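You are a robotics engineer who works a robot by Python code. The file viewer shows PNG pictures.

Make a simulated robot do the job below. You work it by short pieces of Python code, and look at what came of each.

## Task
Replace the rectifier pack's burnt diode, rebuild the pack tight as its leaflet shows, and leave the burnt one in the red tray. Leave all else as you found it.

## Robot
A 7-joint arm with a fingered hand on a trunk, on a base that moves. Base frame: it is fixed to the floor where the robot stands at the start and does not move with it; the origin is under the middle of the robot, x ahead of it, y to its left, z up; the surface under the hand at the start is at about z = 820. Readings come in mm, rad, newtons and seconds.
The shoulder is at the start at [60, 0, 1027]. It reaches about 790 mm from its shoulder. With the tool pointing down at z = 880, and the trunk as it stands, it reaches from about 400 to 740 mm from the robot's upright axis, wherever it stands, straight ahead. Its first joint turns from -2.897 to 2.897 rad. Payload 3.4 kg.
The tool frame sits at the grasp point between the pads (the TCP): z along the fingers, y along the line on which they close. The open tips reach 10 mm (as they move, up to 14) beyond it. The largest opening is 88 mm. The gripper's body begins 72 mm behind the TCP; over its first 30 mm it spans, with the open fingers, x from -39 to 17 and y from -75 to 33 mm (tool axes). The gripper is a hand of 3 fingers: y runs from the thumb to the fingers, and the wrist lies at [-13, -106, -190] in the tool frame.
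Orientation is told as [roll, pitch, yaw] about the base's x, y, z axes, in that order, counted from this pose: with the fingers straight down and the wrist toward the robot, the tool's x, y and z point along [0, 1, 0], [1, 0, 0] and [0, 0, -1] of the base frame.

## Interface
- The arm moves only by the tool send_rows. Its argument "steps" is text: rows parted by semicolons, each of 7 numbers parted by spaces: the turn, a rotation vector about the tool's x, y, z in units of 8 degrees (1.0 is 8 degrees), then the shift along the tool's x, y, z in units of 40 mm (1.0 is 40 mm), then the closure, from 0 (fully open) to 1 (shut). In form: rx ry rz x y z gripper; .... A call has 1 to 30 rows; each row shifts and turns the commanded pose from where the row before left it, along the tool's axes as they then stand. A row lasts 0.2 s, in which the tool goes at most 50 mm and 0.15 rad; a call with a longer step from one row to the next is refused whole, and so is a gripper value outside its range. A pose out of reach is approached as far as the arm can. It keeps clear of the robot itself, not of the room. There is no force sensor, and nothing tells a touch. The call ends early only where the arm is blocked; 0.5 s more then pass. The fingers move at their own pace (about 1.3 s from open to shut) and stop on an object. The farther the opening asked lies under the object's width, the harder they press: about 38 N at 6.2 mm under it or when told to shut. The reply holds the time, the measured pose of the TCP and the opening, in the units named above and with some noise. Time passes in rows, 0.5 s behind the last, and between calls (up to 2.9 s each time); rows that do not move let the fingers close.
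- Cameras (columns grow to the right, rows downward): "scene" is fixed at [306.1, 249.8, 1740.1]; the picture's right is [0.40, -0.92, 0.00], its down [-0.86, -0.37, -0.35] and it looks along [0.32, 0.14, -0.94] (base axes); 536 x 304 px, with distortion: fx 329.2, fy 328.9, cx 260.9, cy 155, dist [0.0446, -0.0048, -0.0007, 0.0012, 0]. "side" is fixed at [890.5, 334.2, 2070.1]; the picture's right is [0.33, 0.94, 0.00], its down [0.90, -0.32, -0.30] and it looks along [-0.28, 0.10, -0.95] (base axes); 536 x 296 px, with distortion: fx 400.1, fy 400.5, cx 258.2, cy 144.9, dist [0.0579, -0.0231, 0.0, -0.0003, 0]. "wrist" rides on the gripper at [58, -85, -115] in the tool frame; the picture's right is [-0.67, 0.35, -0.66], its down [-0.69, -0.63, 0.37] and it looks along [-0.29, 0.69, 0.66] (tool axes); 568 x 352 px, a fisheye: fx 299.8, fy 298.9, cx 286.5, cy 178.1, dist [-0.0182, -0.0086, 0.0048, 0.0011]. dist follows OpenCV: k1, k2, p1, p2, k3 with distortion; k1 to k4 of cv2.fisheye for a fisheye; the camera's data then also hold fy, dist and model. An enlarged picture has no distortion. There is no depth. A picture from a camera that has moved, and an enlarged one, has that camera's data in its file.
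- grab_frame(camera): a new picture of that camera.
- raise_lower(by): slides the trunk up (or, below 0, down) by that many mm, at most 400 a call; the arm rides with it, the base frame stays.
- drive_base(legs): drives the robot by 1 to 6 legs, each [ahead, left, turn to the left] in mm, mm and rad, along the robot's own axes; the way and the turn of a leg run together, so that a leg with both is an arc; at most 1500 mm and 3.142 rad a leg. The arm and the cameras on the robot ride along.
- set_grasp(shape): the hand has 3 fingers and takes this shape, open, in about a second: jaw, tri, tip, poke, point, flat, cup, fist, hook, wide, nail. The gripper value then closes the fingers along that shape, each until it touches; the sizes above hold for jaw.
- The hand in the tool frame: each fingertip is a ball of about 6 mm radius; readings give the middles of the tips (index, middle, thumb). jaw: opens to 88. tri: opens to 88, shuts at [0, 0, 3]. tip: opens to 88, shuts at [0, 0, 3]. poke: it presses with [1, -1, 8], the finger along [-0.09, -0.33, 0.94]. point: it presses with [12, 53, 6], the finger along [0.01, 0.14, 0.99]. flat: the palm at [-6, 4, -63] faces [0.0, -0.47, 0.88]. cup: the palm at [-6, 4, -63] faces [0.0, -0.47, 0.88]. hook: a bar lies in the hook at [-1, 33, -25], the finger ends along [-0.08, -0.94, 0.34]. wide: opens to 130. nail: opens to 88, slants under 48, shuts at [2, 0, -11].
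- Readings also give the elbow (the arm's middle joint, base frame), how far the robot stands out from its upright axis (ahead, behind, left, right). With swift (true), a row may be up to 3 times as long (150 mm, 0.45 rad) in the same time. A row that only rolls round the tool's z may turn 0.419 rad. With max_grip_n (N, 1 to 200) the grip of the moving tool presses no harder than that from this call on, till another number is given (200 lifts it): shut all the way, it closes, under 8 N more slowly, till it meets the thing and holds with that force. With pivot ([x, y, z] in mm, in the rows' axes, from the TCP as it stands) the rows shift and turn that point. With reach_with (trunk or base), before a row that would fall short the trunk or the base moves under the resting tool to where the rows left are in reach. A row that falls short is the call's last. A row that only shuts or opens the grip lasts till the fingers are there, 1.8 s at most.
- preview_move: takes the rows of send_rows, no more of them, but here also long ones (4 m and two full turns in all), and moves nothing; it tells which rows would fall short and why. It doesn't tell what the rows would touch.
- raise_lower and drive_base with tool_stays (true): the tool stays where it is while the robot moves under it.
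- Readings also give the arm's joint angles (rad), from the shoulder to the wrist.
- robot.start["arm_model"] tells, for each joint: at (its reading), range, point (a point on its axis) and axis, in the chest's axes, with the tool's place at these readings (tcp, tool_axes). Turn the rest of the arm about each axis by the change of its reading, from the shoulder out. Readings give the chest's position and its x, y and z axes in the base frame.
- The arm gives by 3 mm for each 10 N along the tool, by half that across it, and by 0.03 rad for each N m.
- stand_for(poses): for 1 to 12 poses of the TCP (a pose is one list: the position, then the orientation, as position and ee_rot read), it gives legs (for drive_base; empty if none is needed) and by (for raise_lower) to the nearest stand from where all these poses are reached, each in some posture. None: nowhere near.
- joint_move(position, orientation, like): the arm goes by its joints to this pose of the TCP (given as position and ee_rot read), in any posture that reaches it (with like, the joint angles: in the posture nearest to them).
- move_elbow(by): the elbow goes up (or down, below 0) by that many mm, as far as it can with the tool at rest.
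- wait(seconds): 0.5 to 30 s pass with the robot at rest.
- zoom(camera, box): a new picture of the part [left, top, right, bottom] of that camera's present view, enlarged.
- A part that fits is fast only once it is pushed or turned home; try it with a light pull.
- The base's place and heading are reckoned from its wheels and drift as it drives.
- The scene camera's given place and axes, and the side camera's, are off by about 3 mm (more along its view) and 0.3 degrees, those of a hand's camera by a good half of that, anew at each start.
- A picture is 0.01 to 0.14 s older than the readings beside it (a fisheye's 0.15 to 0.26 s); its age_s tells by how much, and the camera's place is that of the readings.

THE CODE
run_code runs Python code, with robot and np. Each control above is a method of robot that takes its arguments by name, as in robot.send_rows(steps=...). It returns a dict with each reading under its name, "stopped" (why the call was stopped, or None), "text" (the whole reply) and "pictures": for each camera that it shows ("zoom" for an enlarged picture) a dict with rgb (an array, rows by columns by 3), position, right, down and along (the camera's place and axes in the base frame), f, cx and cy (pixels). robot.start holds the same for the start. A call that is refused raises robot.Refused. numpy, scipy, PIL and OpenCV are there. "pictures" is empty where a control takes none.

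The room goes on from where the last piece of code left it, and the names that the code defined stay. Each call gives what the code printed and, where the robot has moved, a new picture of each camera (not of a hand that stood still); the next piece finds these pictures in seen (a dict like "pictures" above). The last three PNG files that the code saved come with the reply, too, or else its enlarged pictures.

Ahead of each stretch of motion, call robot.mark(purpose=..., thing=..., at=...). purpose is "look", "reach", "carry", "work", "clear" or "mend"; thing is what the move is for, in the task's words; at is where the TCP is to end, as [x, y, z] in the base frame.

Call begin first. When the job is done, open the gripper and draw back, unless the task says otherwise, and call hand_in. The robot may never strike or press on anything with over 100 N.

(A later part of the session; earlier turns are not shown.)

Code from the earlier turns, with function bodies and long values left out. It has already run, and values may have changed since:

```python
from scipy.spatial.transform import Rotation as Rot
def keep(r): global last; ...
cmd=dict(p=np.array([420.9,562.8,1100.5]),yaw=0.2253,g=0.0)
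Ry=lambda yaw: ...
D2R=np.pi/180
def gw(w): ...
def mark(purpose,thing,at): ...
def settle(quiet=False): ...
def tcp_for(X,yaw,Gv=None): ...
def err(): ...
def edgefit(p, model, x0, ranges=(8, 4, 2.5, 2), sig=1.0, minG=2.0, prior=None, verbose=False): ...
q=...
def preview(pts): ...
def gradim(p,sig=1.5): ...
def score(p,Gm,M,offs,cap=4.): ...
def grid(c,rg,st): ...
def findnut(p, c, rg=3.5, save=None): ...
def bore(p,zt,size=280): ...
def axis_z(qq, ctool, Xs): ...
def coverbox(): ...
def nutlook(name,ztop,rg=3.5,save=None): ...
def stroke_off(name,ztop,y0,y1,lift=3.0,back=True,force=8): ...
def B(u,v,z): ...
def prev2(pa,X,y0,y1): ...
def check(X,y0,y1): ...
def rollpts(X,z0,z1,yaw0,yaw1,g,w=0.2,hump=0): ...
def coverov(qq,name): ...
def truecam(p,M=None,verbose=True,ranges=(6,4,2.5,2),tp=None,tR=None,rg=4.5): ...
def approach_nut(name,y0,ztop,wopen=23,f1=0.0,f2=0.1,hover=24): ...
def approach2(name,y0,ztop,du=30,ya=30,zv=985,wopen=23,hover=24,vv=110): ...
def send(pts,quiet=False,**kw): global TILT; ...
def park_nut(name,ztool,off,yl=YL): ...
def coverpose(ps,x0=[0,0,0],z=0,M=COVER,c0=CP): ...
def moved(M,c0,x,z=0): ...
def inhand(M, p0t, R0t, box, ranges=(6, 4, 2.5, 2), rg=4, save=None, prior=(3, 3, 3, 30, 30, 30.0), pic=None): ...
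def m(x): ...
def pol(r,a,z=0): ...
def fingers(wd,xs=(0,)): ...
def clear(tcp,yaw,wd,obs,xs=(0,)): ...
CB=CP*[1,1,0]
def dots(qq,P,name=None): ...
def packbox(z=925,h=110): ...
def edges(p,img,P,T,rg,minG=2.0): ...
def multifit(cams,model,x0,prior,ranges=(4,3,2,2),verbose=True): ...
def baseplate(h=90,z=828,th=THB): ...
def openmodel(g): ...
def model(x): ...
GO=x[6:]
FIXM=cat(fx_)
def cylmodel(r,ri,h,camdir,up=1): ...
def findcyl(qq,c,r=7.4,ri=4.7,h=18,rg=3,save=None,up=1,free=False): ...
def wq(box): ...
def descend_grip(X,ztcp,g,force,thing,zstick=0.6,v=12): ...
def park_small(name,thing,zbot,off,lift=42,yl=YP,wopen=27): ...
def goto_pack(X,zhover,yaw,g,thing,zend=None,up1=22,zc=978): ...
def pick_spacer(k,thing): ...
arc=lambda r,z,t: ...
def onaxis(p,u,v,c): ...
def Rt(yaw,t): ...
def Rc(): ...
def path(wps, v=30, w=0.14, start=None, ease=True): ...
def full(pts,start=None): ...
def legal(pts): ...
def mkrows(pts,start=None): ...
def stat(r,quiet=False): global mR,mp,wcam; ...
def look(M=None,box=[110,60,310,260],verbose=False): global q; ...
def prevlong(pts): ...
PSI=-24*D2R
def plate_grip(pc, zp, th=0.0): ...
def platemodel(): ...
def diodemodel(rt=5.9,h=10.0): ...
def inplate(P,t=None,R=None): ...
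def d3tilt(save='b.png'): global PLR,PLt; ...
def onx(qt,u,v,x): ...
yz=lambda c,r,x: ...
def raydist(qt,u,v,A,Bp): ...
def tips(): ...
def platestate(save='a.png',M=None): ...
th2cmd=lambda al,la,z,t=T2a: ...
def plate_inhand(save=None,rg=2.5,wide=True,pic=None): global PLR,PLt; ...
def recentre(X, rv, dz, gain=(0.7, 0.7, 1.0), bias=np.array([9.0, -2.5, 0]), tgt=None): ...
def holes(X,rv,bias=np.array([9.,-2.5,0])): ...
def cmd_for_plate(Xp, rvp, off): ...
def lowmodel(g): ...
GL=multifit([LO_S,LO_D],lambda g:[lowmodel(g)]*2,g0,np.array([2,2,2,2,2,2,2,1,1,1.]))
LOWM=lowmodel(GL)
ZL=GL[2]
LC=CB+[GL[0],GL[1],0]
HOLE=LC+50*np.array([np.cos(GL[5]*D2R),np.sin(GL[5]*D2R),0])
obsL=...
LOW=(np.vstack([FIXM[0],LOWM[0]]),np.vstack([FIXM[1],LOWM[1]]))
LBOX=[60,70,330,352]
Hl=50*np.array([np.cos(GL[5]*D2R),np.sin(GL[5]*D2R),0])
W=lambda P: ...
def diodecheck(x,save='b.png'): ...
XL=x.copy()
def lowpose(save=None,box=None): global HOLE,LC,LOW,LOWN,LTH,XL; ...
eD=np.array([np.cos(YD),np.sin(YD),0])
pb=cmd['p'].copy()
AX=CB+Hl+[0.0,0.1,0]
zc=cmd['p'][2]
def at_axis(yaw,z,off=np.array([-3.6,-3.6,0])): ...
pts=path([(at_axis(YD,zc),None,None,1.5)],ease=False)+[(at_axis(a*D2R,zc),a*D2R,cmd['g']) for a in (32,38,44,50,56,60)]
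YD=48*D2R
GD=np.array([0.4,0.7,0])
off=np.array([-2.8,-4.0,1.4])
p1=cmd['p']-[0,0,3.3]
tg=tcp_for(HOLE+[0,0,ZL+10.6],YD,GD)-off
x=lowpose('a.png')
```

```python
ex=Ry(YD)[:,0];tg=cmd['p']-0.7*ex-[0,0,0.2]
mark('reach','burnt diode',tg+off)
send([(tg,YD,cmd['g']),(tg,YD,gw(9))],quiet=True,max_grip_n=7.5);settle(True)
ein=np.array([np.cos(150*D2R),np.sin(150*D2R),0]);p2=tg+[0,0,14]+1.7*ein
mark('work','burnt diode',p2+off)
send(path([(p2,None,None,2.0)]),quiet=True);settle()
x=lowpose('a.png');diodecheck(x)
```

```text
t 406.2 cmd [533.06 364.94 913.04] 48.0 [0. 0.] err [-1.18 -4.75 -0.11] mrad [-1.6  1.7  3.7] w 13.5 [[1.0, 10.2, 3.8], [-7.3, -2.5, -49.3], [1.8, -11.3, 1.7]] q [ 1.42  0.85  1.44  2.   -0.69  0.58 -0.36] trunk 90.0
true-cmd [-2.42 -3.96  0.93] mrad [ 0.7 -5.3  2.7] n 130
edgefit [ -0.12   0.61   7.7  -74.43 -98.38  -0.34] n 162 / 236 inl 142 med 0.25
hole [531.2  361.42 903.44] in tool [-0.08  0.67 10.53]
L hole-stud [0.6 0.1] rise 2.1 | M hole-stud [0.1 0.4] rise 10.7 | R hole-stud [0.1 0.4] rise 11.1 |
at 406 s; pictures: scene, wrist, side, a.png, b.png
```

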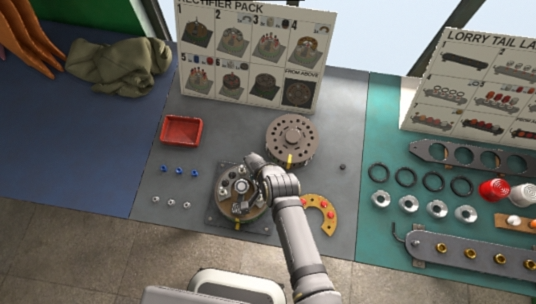

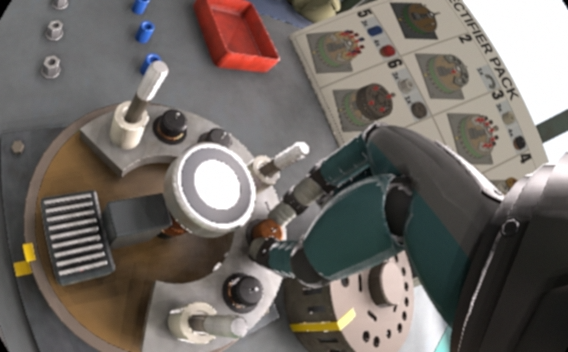

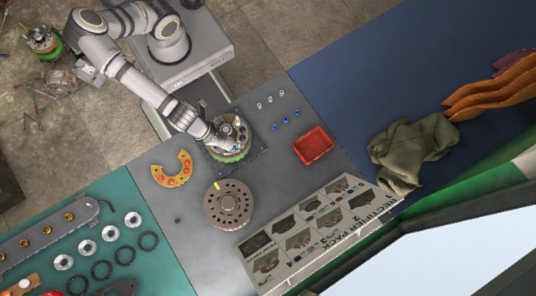

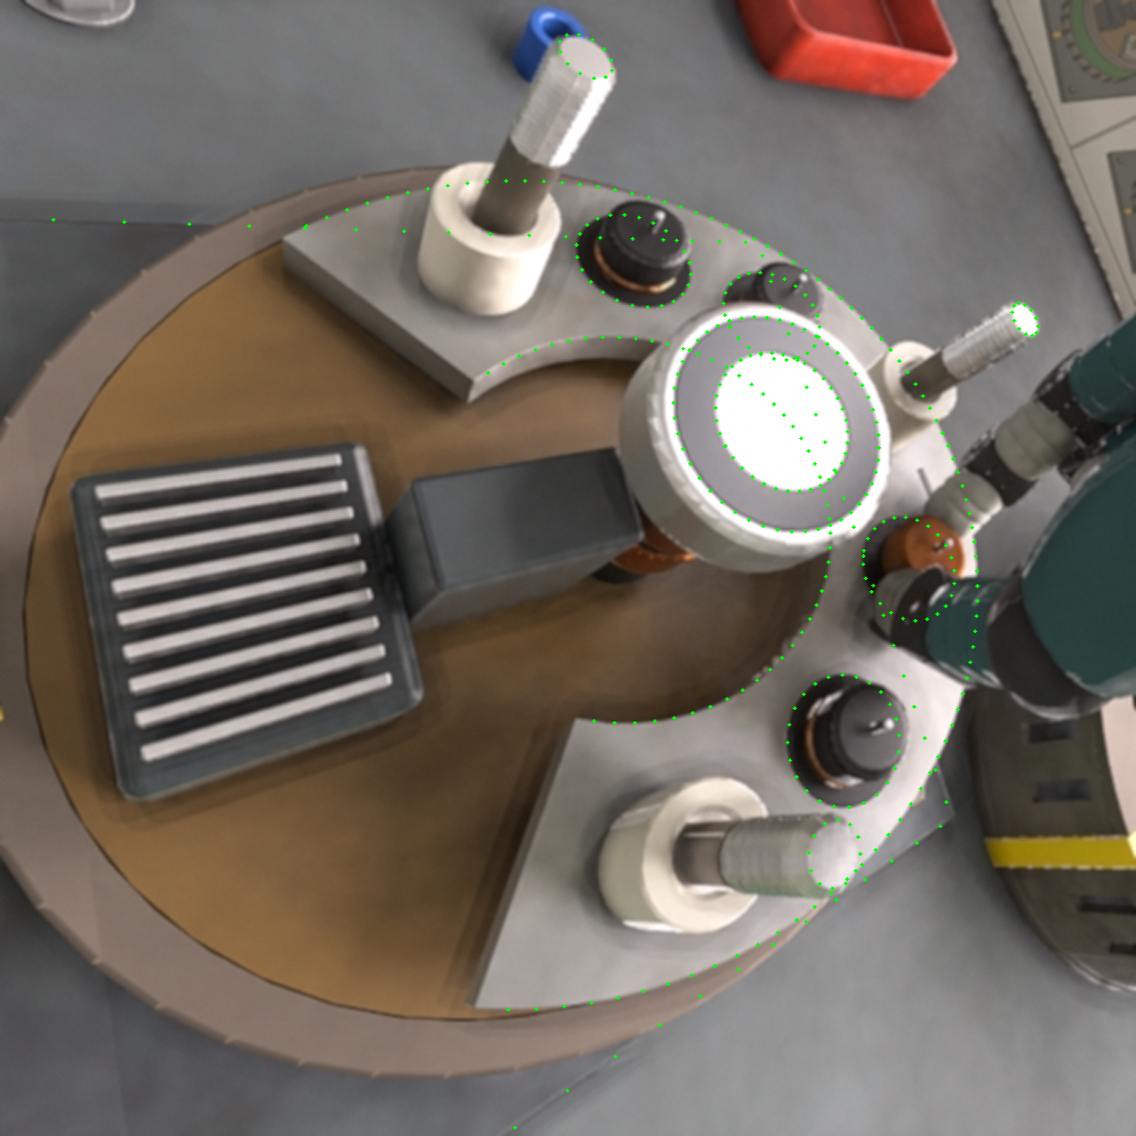

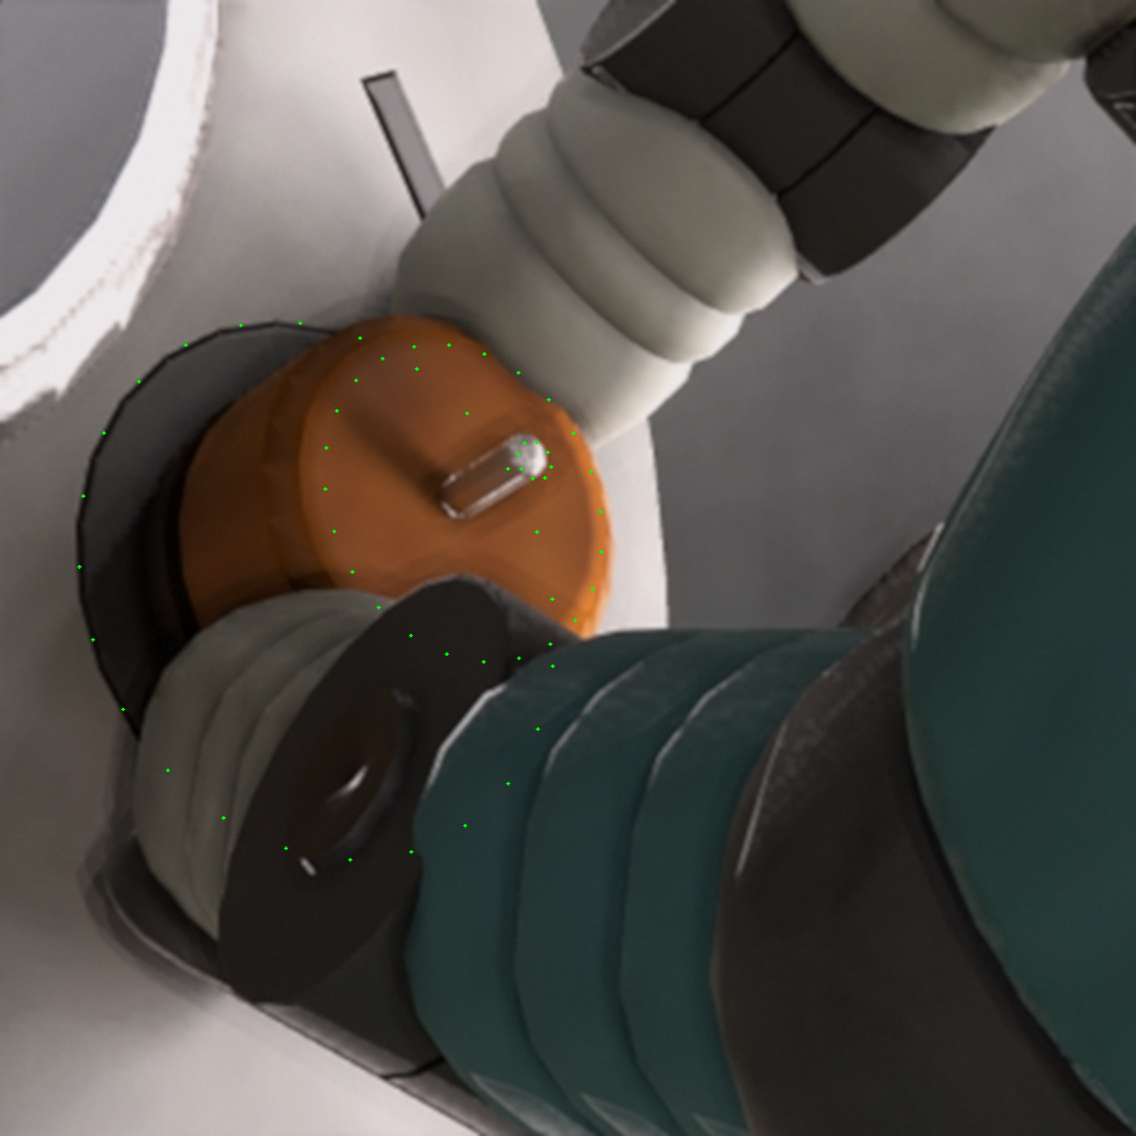

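```python
p2=cmd['p']+[0,0,7]+1.3*ein
mark('work','burnt diode',p2+off)
send(path([(p2,None,None,1.4)]),quiet=True);settle()
def lowpose(save=None,box=None):
    global LC,HOLE,LTH,LOWN,LOW,XL
    look(M=FIXM,box=box or LBOX)
    P0=LOWM[0]-(CB+[GL[0],GL[1],0])
    def m(x):
        R=Rot.from_rotvec(x[3:6]/1000).as_matrix();return (P0-[0,0,ZL])@R.T+CB+[x[0],x[1],ZL+x[2]],LOWM[1]@R.T
    Gm=gradim(q,2.0);best=(-1,)
    for dz in np.arange(0,20.1,1.0):
        for a in range(-165,21,15):
            for b in range(-210,21,15):
                if dz<np.hypot(a,b)*0.04:continue
                xx=np.array([0,0.3,dz,a,b,5.]);s=score(q,Gm,m(xx),np.zeros((1,3)),cap=3)[0]
                if s>best[0]:best=(s,xx)
    x,n=edgefit(q,m,best[1],prior=np.array([2,2,3,40,40,30.]),ranges=(6,4,2.5,2),verbose=True);XL=x
    LC=CB+[x[0],x[1],0];LTH=x[5]/1000;LOWN=m(x)
    Hn=Rot.from_rotvec(x[3:6]/1000).apply(Hl)+LC+[0,0,ZL+x[2]];HOLE=Hn*[1,1,0]
    LOW=(np.vstack([FIXM[0],LOWN[0]]),np.vstack([FIXM[1],LOWN[1]]))
    print('hole',Hn,'in tool',q['tR'].T@(Hn-q['tp']))
    if save:dots(q,LOW[0],save)
    return x
x=lowpose('a.png');diodecheck(x)
```

```text
t 408.6 cmd [531.94 365.59 920.04] 48.0 [0. 0.] err [-2.6  -2.38  1.73] mrad [0.3 2.7 4.7] w 8.4 [[1.4, 10.4, 2.7], [-6.5, -3.1, -39.7], [0.4, -11.3, 3.1]] q [ 1.43  0.84  1.47  2.   -0.68  0.6  -0.36] trunk 90.0
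true-cmd [-2.33 -3.17  1.82] mrad [ 0.6 -6.5  4.2] n 131
edgefit [  0.5   -0.02  -0.14   3.62  -9.06 -10.21] n 182 / 236 inl 167 med 0.24
hole [531.96 360.1  890.28] in tool [-3.16 -0.3  31.58]
L hole-stud [1.  0.2] rise -0.2 | M hole-stud [ 0.7 -0.5] rise 0.3 | R hole-stud [0. 0.] rise -0.4 |
at 409 s; pictures: scene, wrist, side, a.png, b.png
```

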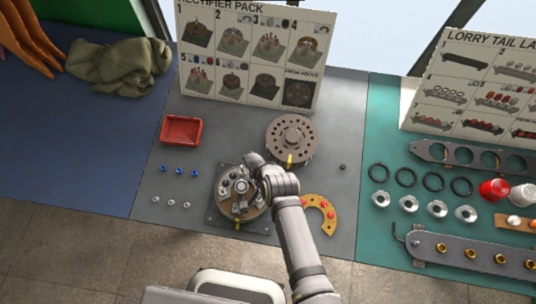

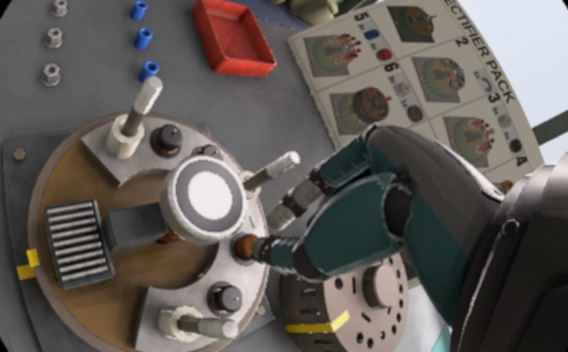

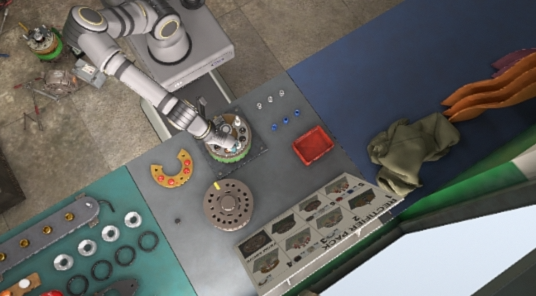

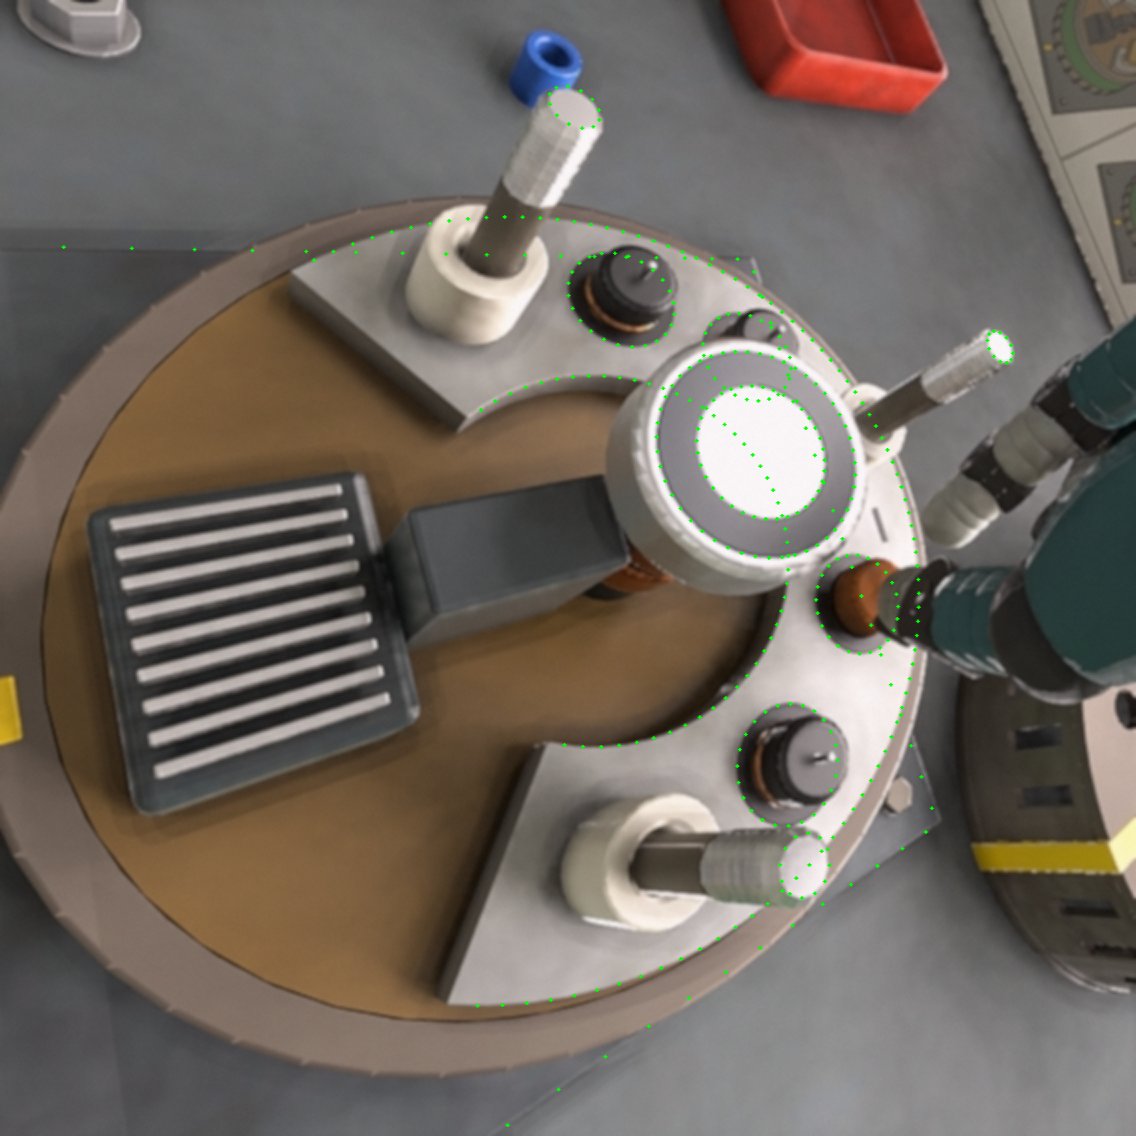

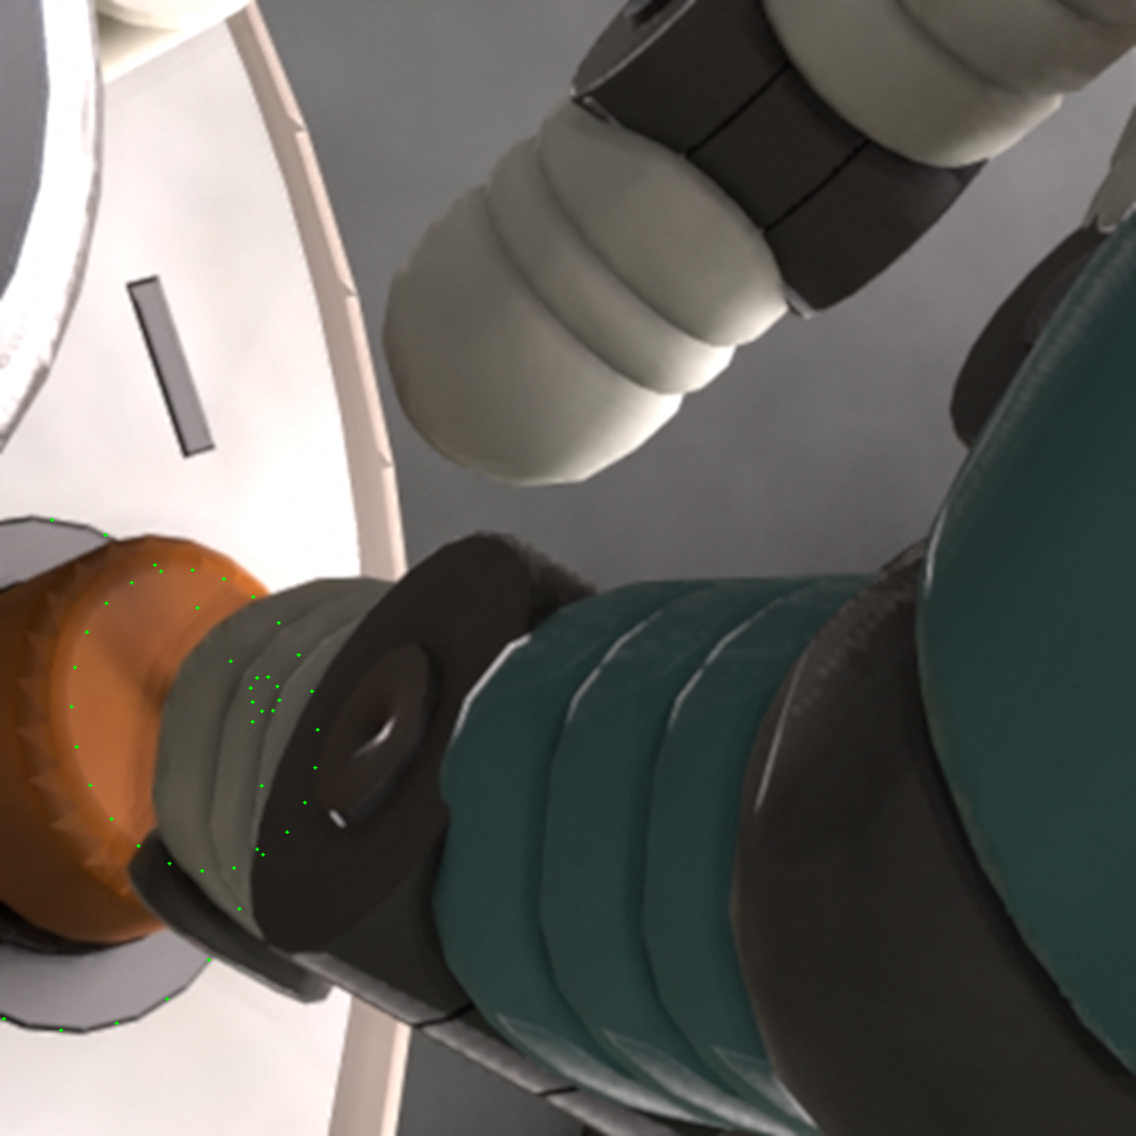

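```python
OFF=np.array([-3.4,-3.6,1.3]);TP=np.array([13.0*D2R,0])
th=XL[5]/1000+(GL[5]-GO[16])*D2R
TGb,thb,fin=plate_grip(LC,ZL+0.7,th);PSb=PSI+th;print(TGb,thb-HOLE,fin-HOLE)
p0=cmd['p'].copy();top=TGb*[1,1,0]-OFF+[0,0,968]
mark('mend','burnt diode',TGb)
send(path([(p0+[0,0,30]-2*ein,None,None,14),(top,20*D2R,None,14,TP*0.4)],w=0.14),quiet=True)
keep(robot.set_grasp(shape='jaw'));cmd['g']=0.0
hov=TGb-OFF+[0,0,22]
pa=path([(top-[0,0,2],PSb,gw(32),None,TP)],w=0.14)+[(top-[0,0,4],PSb,gw(32))]
pa+=path([(hov,None,None,10)],start=dict(p=top-[0,0,4],yaw=PSb,g=gw(32),t=TP));print(preview(pa))
send(pa,quiet=True);settle()
x=lowpose('a.png',box=[90,130,350,352]);diodecheck(x)
```

```text
[536.24 358.14 896.42] [-12.53   5.77 898.04] [ 20.03  -9.21 889.74]
every row is in reach
t 415.4 cmd [539.64 361.74 917.12] -24.7 [13.  0.] err [-2.2  -1.58  2.51] mrad [ 0.9 -4.6 -1. ] w 32.0 [[5.6, 21.7, 3.4], [-8.7, 21.3, 3.1], [0.3, -22.4, 1.8]] q [ 0.82  0.39  0.93  1.91 -0.82  0.82  1.21] trunk 90.0
true-cmd [-2.74 -1.24  2.33] mrad [ 2.9  3.9 -1.7] n 122
edgefit [ -0.34  -0.13   0.15   3.6    0.63 -12.93] n 192 / 236 inl 182 med 0.25
hole [531.09 359.86 890.11] in tool [-3.05  1.87 29.71]
L hole-stud [0.2 0.2] rise 0.3 | M hole-stud [-0.1 -0.7] rise 0.2 | R hole-stud [-1.  -0.1] rise -0.0 |
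at 415 s; pictures: scene, wrist, side, a.png, b.png
```

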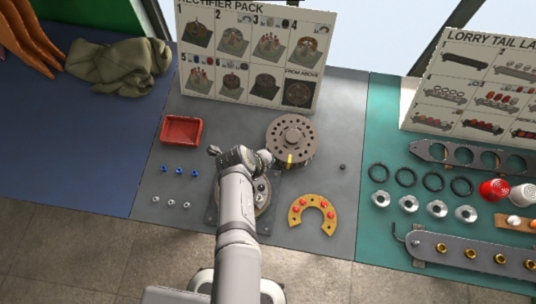

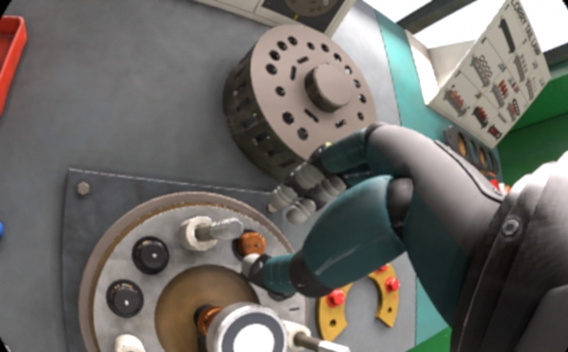

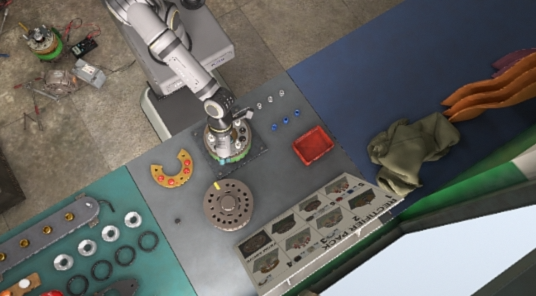

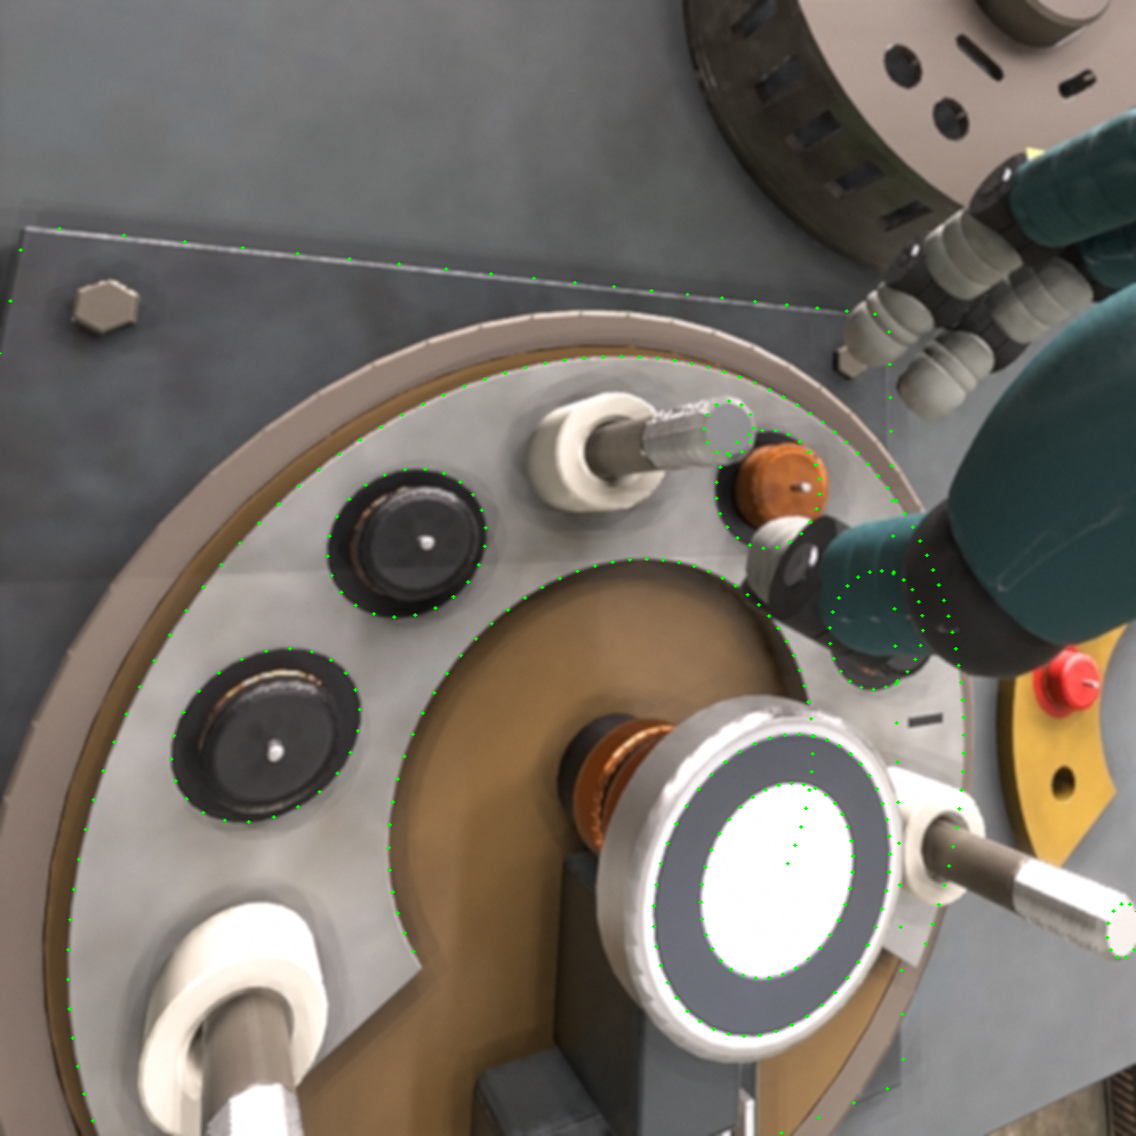

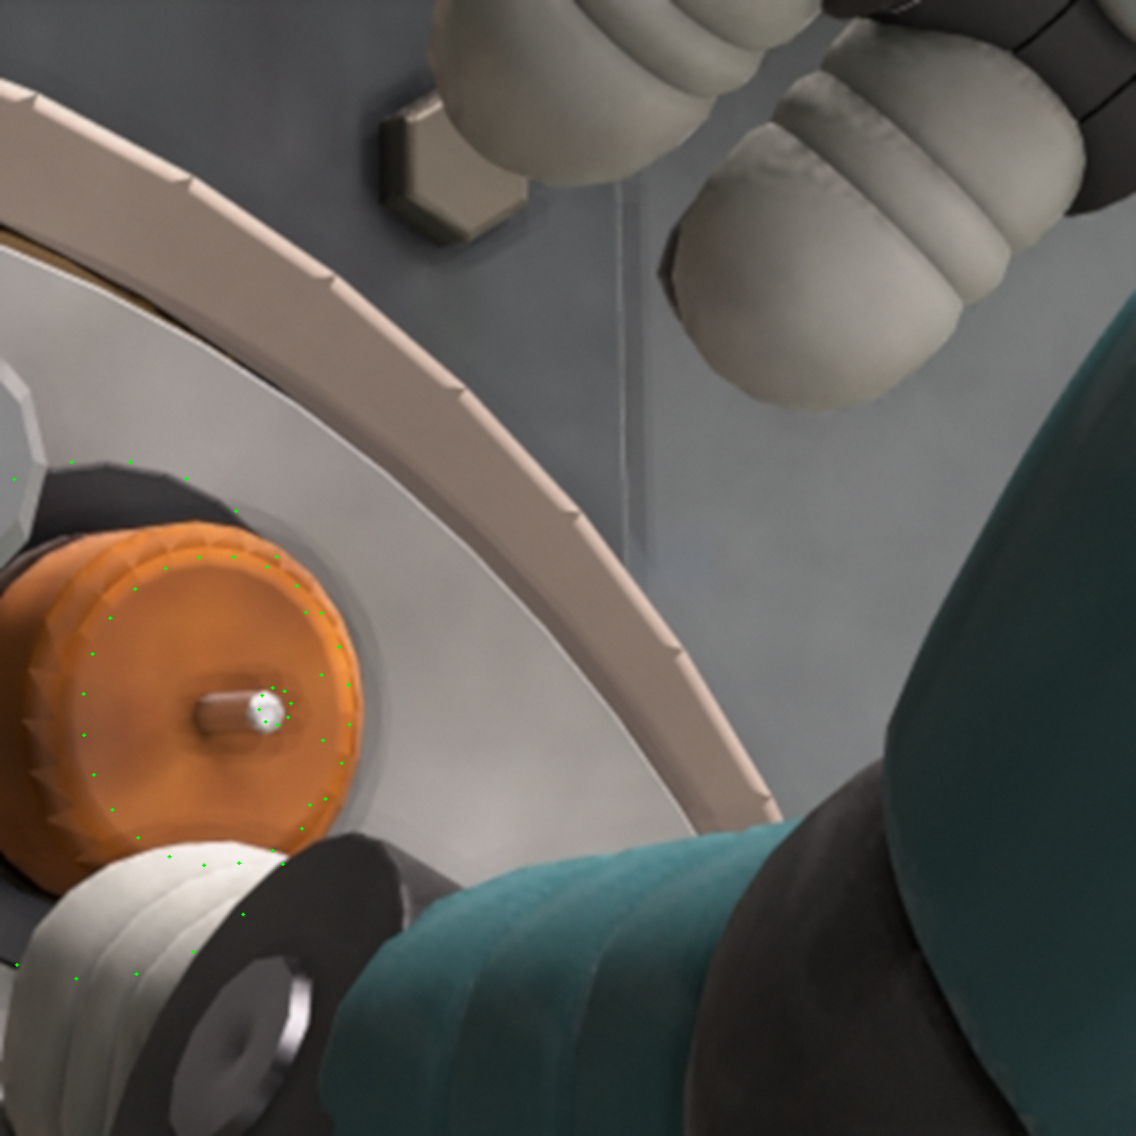

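```python
def tipsL():
    ft=np.array(last['fingertips'])
    for nm,P in (('idx',ft[0]),('mid',ft[1]),('thumb',ft[2])):
        X=q['tp']+q['tR']@P;print(nm,'r %.1f to diode %.1f lat %.1f z %.1f'%(np.hypot(*(X-LC)[:2]),np.hypot(*(X-HOLE)[:2]),(X-HOLE)@Ry(PSb)[:,0],X[2]-ZL))
th=XL[5]/1000+(GL[5]-GO[16])*D2R
TGb,thb,fin=plate_grip(LC,ZL+0.6,th)
off=np.array([-3.1,-2.0,1.9]);tg=TGb-off
mark('reach','burnt diode',TGb)
send(path([(tg+[0,0,8],None,None,7),(tg,None,None,3)]),quiet=True);settle()
PB2=[90,130,350,352];x=lowpose('a.png',box=PB2);print('err',q['tp']-TGb);tipsL();diodecheck(x)
```

```text
t 417.6 cmd [538.46 359.88 894.42] -24.7 [13.  0.] err [-2.78 -2.02  1.65] mrad [-1.4 -3.4 -0.9] w 32.3 [[5.6, 21.7, 3.4], [-8.7, 21.3, 3.1], [0.3, -22.4, 1.8]] q [ 0.78  0.42  0.88  1.94 -0.89  0.77  1.27] trunk 90.0
true-cmd [-3.3  -1.32  2.11] mrad [5.4 2.4 0.6] n 116
edgefit [-0.33 -0.03  0.05  5.9  -0.25 -9.94] n 169 / 236 inl 162 med 0.25
hole [531.14 360.1  890.02] in tool [-0.3  -2.69  7.32]
err [-0.2   0.68  0.21]
idx r 75.3 to diode 25.3 lat 5.9 z -1.8
mid r 73.7 to diode 25.7 lat -8.4 z -1.4
thumb r 32.6 to diode 17.9 lat 0.6 z 9.9
L hole-stud [0.1 0.2] rise 0.3 | M hole-stud [-0.1 -0.5] rise 0.2 | R hole-stud [-0.8  0. ] rise -0.2 |
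at 418 s; pictures: scene, wrist, side, a.png, b.png
```

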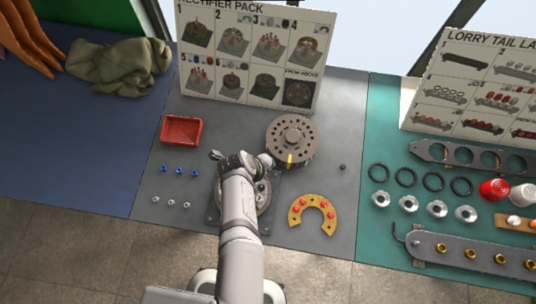

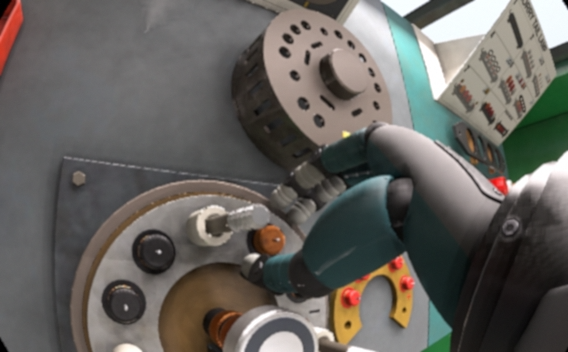

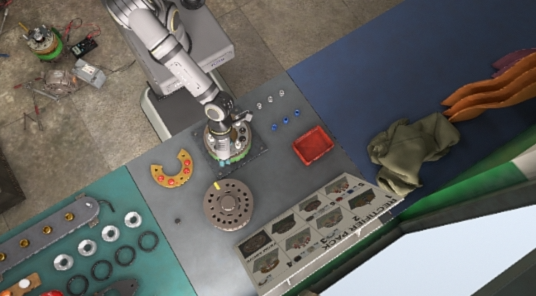

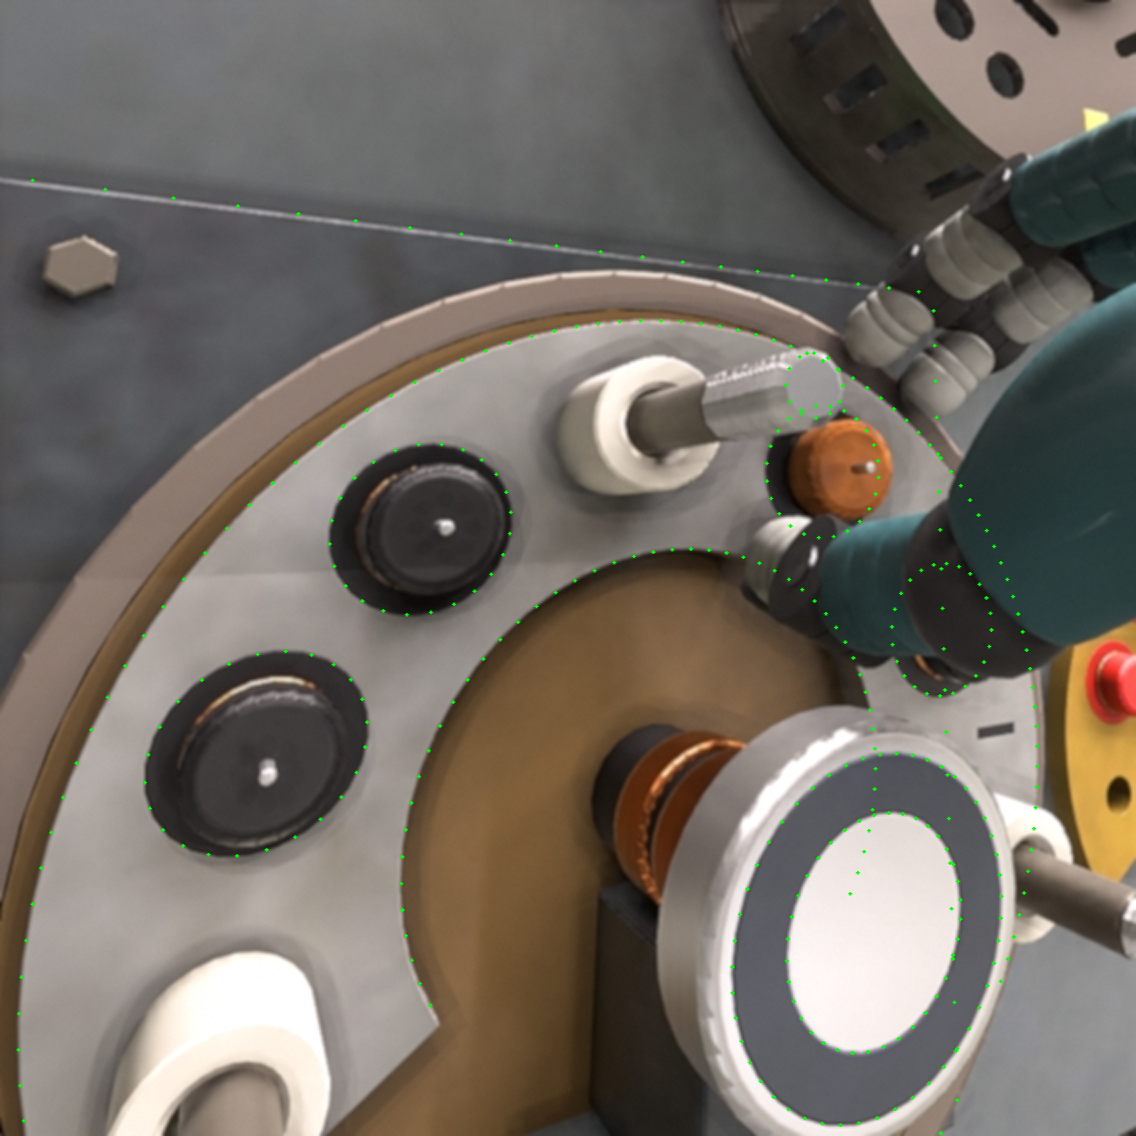

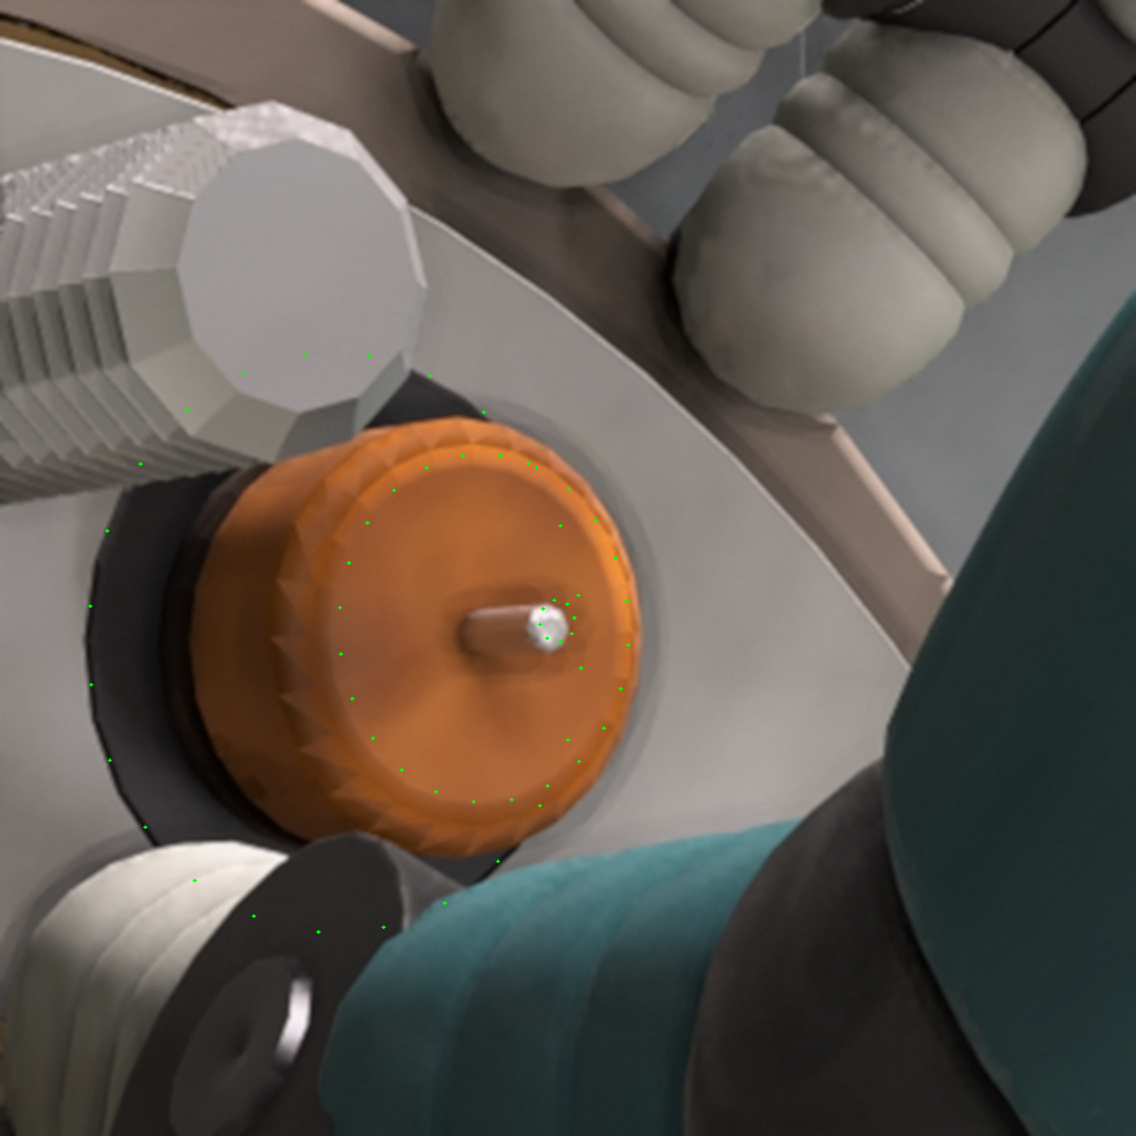

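```python
PIV=np.array([-2,13,3.])
def about(da,dp=np.zeros(3)):
    t=cmd['t']+[da*D2R,0];return cmd['p']+Rc()@PIV-Rt(cmd['yaw'],t)@PIV+dp,t
p1,t1=about(-1.2,-0.5*Ry(PSb)[:,0])
mark('work','burnt diode',TGb)
send([(p1,PSb,cmd['g'],t1),(p1,PSb,gw(17),t1)],quiet=True,max_grip_n=9);settle()
x=lowpose(box=PB2);tipsL();diodecheck(x,'a.png')
p1,t1=about(3.5)
send(path([(p1,None,None,None,t1)],w=0.013),quiet=True);settle()
x=lowpose(box=PB2);tipsL();diodecheck(x)
```

```text
t 419.6 cmd [538.15 359.47 894.17] -24.7 [11.8  0. ] err [-2.27 -1.26  1.24] mrad [ 1.7 -2.  -1.3] w 21.6 [[4.5, 14.3, 2.2], [-9.9, 16.6, 3.2], [0.4, -15.7, 2.0]] q [ 0.77  0.41  0.87  1.96 -0.91  0.75  1.3 ] trunk 90.0
true-cmd [-2.69 -0.74  1.88] mrad [12.3  7.2  2.1] n 115
edgefit [ -0.18   0.15   0.06  12.89  -3.59 -10.49] n 173 / 236 inl 160 med 0.26
hole [531.28 360.26 890.11] in tool [-0.39 -3.05  6.76]
idx r 68.5 to diode 18.6 lat 4.9 z 0.8
mid r 69.4 to diode 22.1 lat -9.5 z -0.8
thumb r 39.0 to diode 11.4 lat 0.7 z 7.5
L hole-stud [0.3 0.5] rise 0.5 | M hole-stud [ 0.  -0.3] rise 0.5 | R hole-stud [-0.7  0.2] rise -0.6 | 
t 421.9 cmd [538.48 359.32 894.9 ] -24.7 [15.3  0. ] err [-2.23 -2.09  1.85] mrad [ 1.9 -5.   2.8] w 20.9 [[5.4, 14.1, 3.3], [-8.8, 15.5, 4.1], [0.4, -15.7, 2.0]] q [ 0.8   0.44  0.89  1.91 -0.84  0.8   1.21] trunk 90.0
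true-cmd [-2.97 -1.33  1.95] mrad [5.1 1.9 4.6] n 108
edgefit [-0.59 -0.39  0.09  5.66  0.68 -4.64] n 176 / 236 inl 168 med 0.25
hole [530.95 360.01 890.03] in tool [-0.08 -2.97  7.91]
idx r 68.4 to diode 18.5 lat 5.6 z -0.1
mid r 68.2 to diode 20.7 lat -8.6 z -1.3
thumb r 39.6 to diode 10.7 lat 0.4 z 9.1
L hole-stud [-0.4 -0.2] rise 0.4 | M hole-stud [-0.5 -0.6] rise 0.2 | R hole-stud [-0.8 -0.3] rise -0.2 |
at 422 s; pictures: scene, wrist, side, a.png, b.png
```

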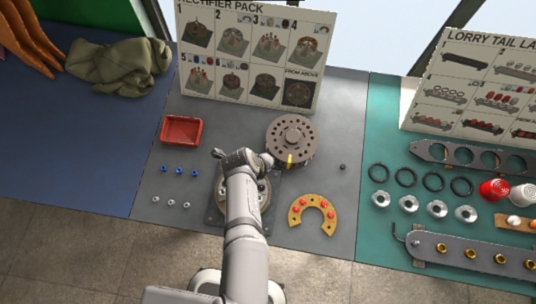

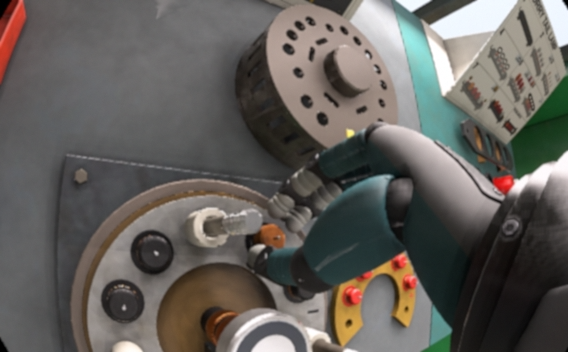

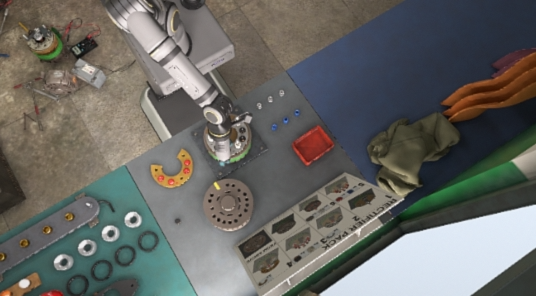

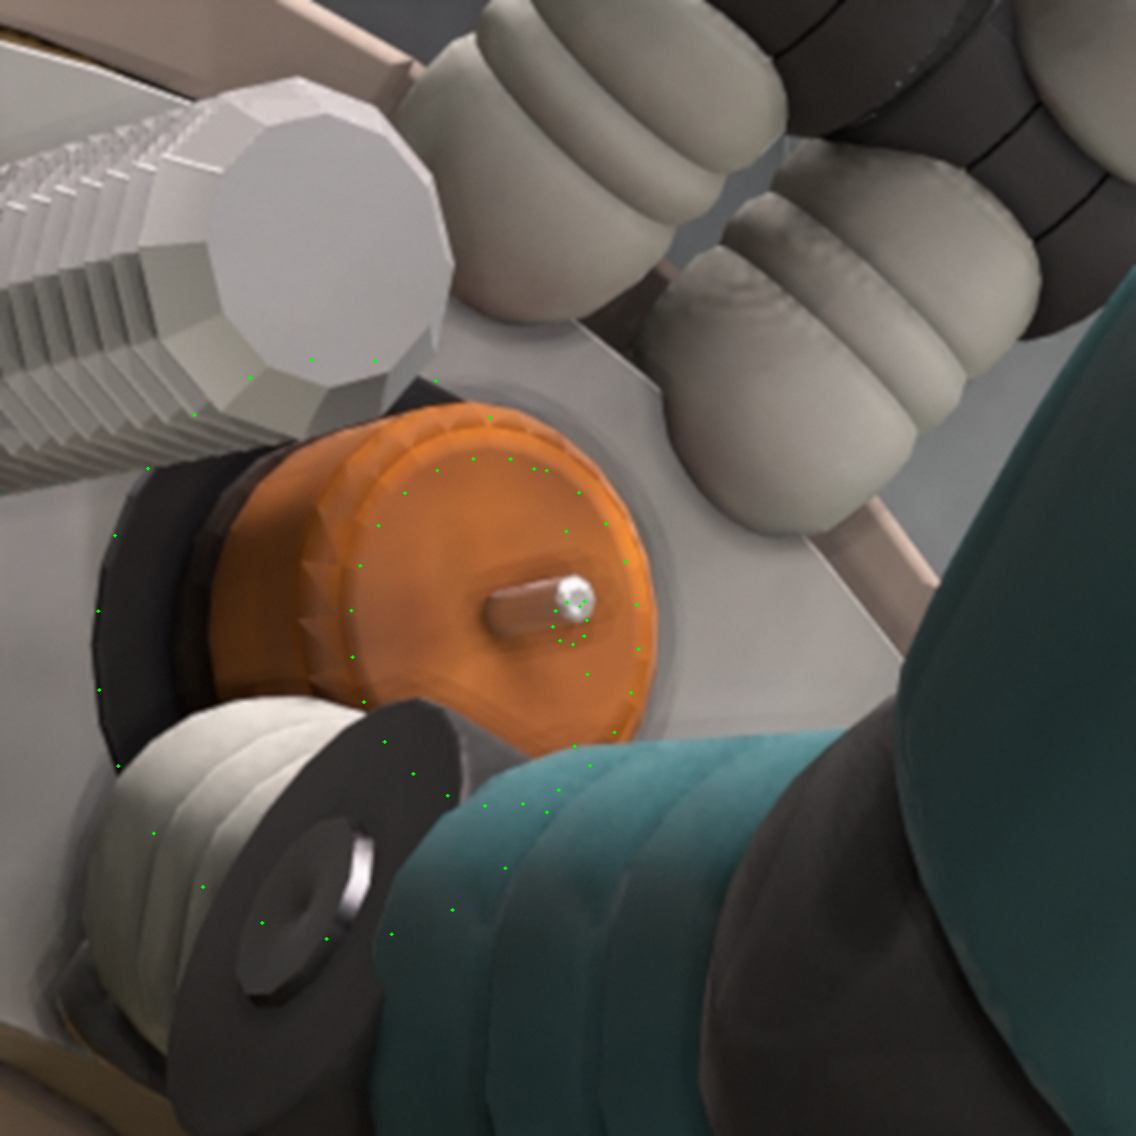

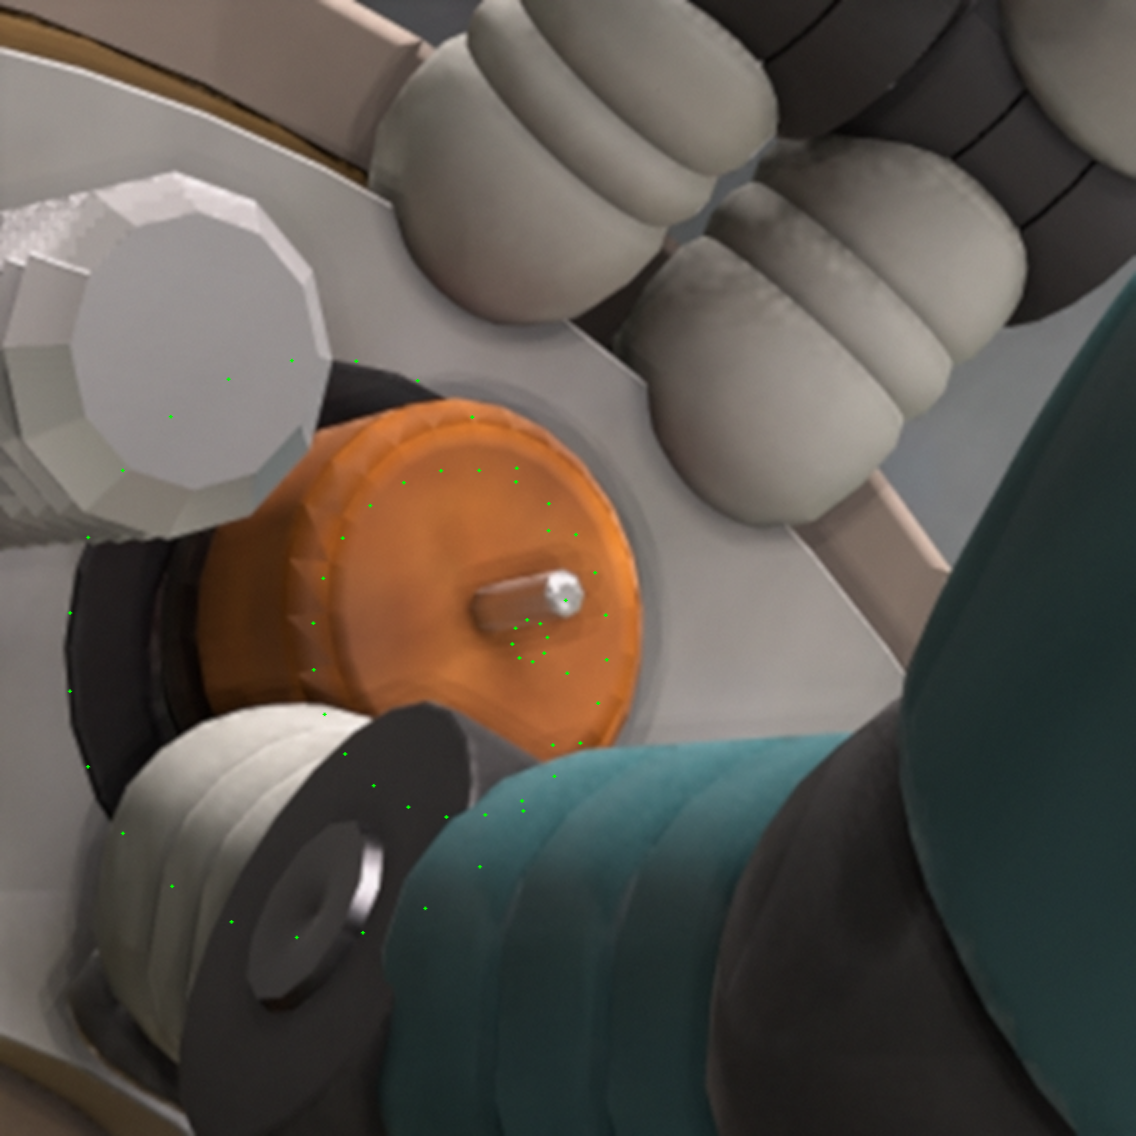

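```python
p1,t1=about(4.0)
send(path([(p1,None,None,None,t1)],w=0.015),quiet=True);settle()
x=lowpose(box=PB2);tipsL();diodecheck(x)
```

```text
t 423.8 cmd [538.9  359.13 895.7 ] -24.7 [19.3  0. ] err [-1.77 -2.55  1.79] mrad [-3.3 -3.2  4.3] w 18.7 [[5.0, 14.5, 1.7], [-8.6, 15.3, 2.9], [0.4, -16.2, 3.1]] q [ 0.81  0.49  0.91  1.84 -0.79  0.86  1.14] trunk 90.0
true-cmd [-2.93 -1.57  1.51] mrad [-0.9  1.6  2.9] n 110
edgefit [ -0.78  -0.38   3.9  -72.72  19.32  -0.35] n 155 / 236 inl 120 med 0.33
hole [530.81 360.22 893.95] in tool [ 0.29 -4.39  5.  ]
idx r 69.5 to diode 19.5 lat 4.8 z 0.8
mid r 68.6 to diode 21.2 lat -8.8 z -0.6
thumb r 39.7 to diode 10.5 lat 0.1 z 9.6
L hole-stud [-0.9 -0.8] rise 1.3 | M hole-stud [-0.9 -0.8] rise 1.5 | R hole-stud [-0.8 -0.5] rise 7.6 |
at 424 s; pictures: scene, wrist, side, b.png
```

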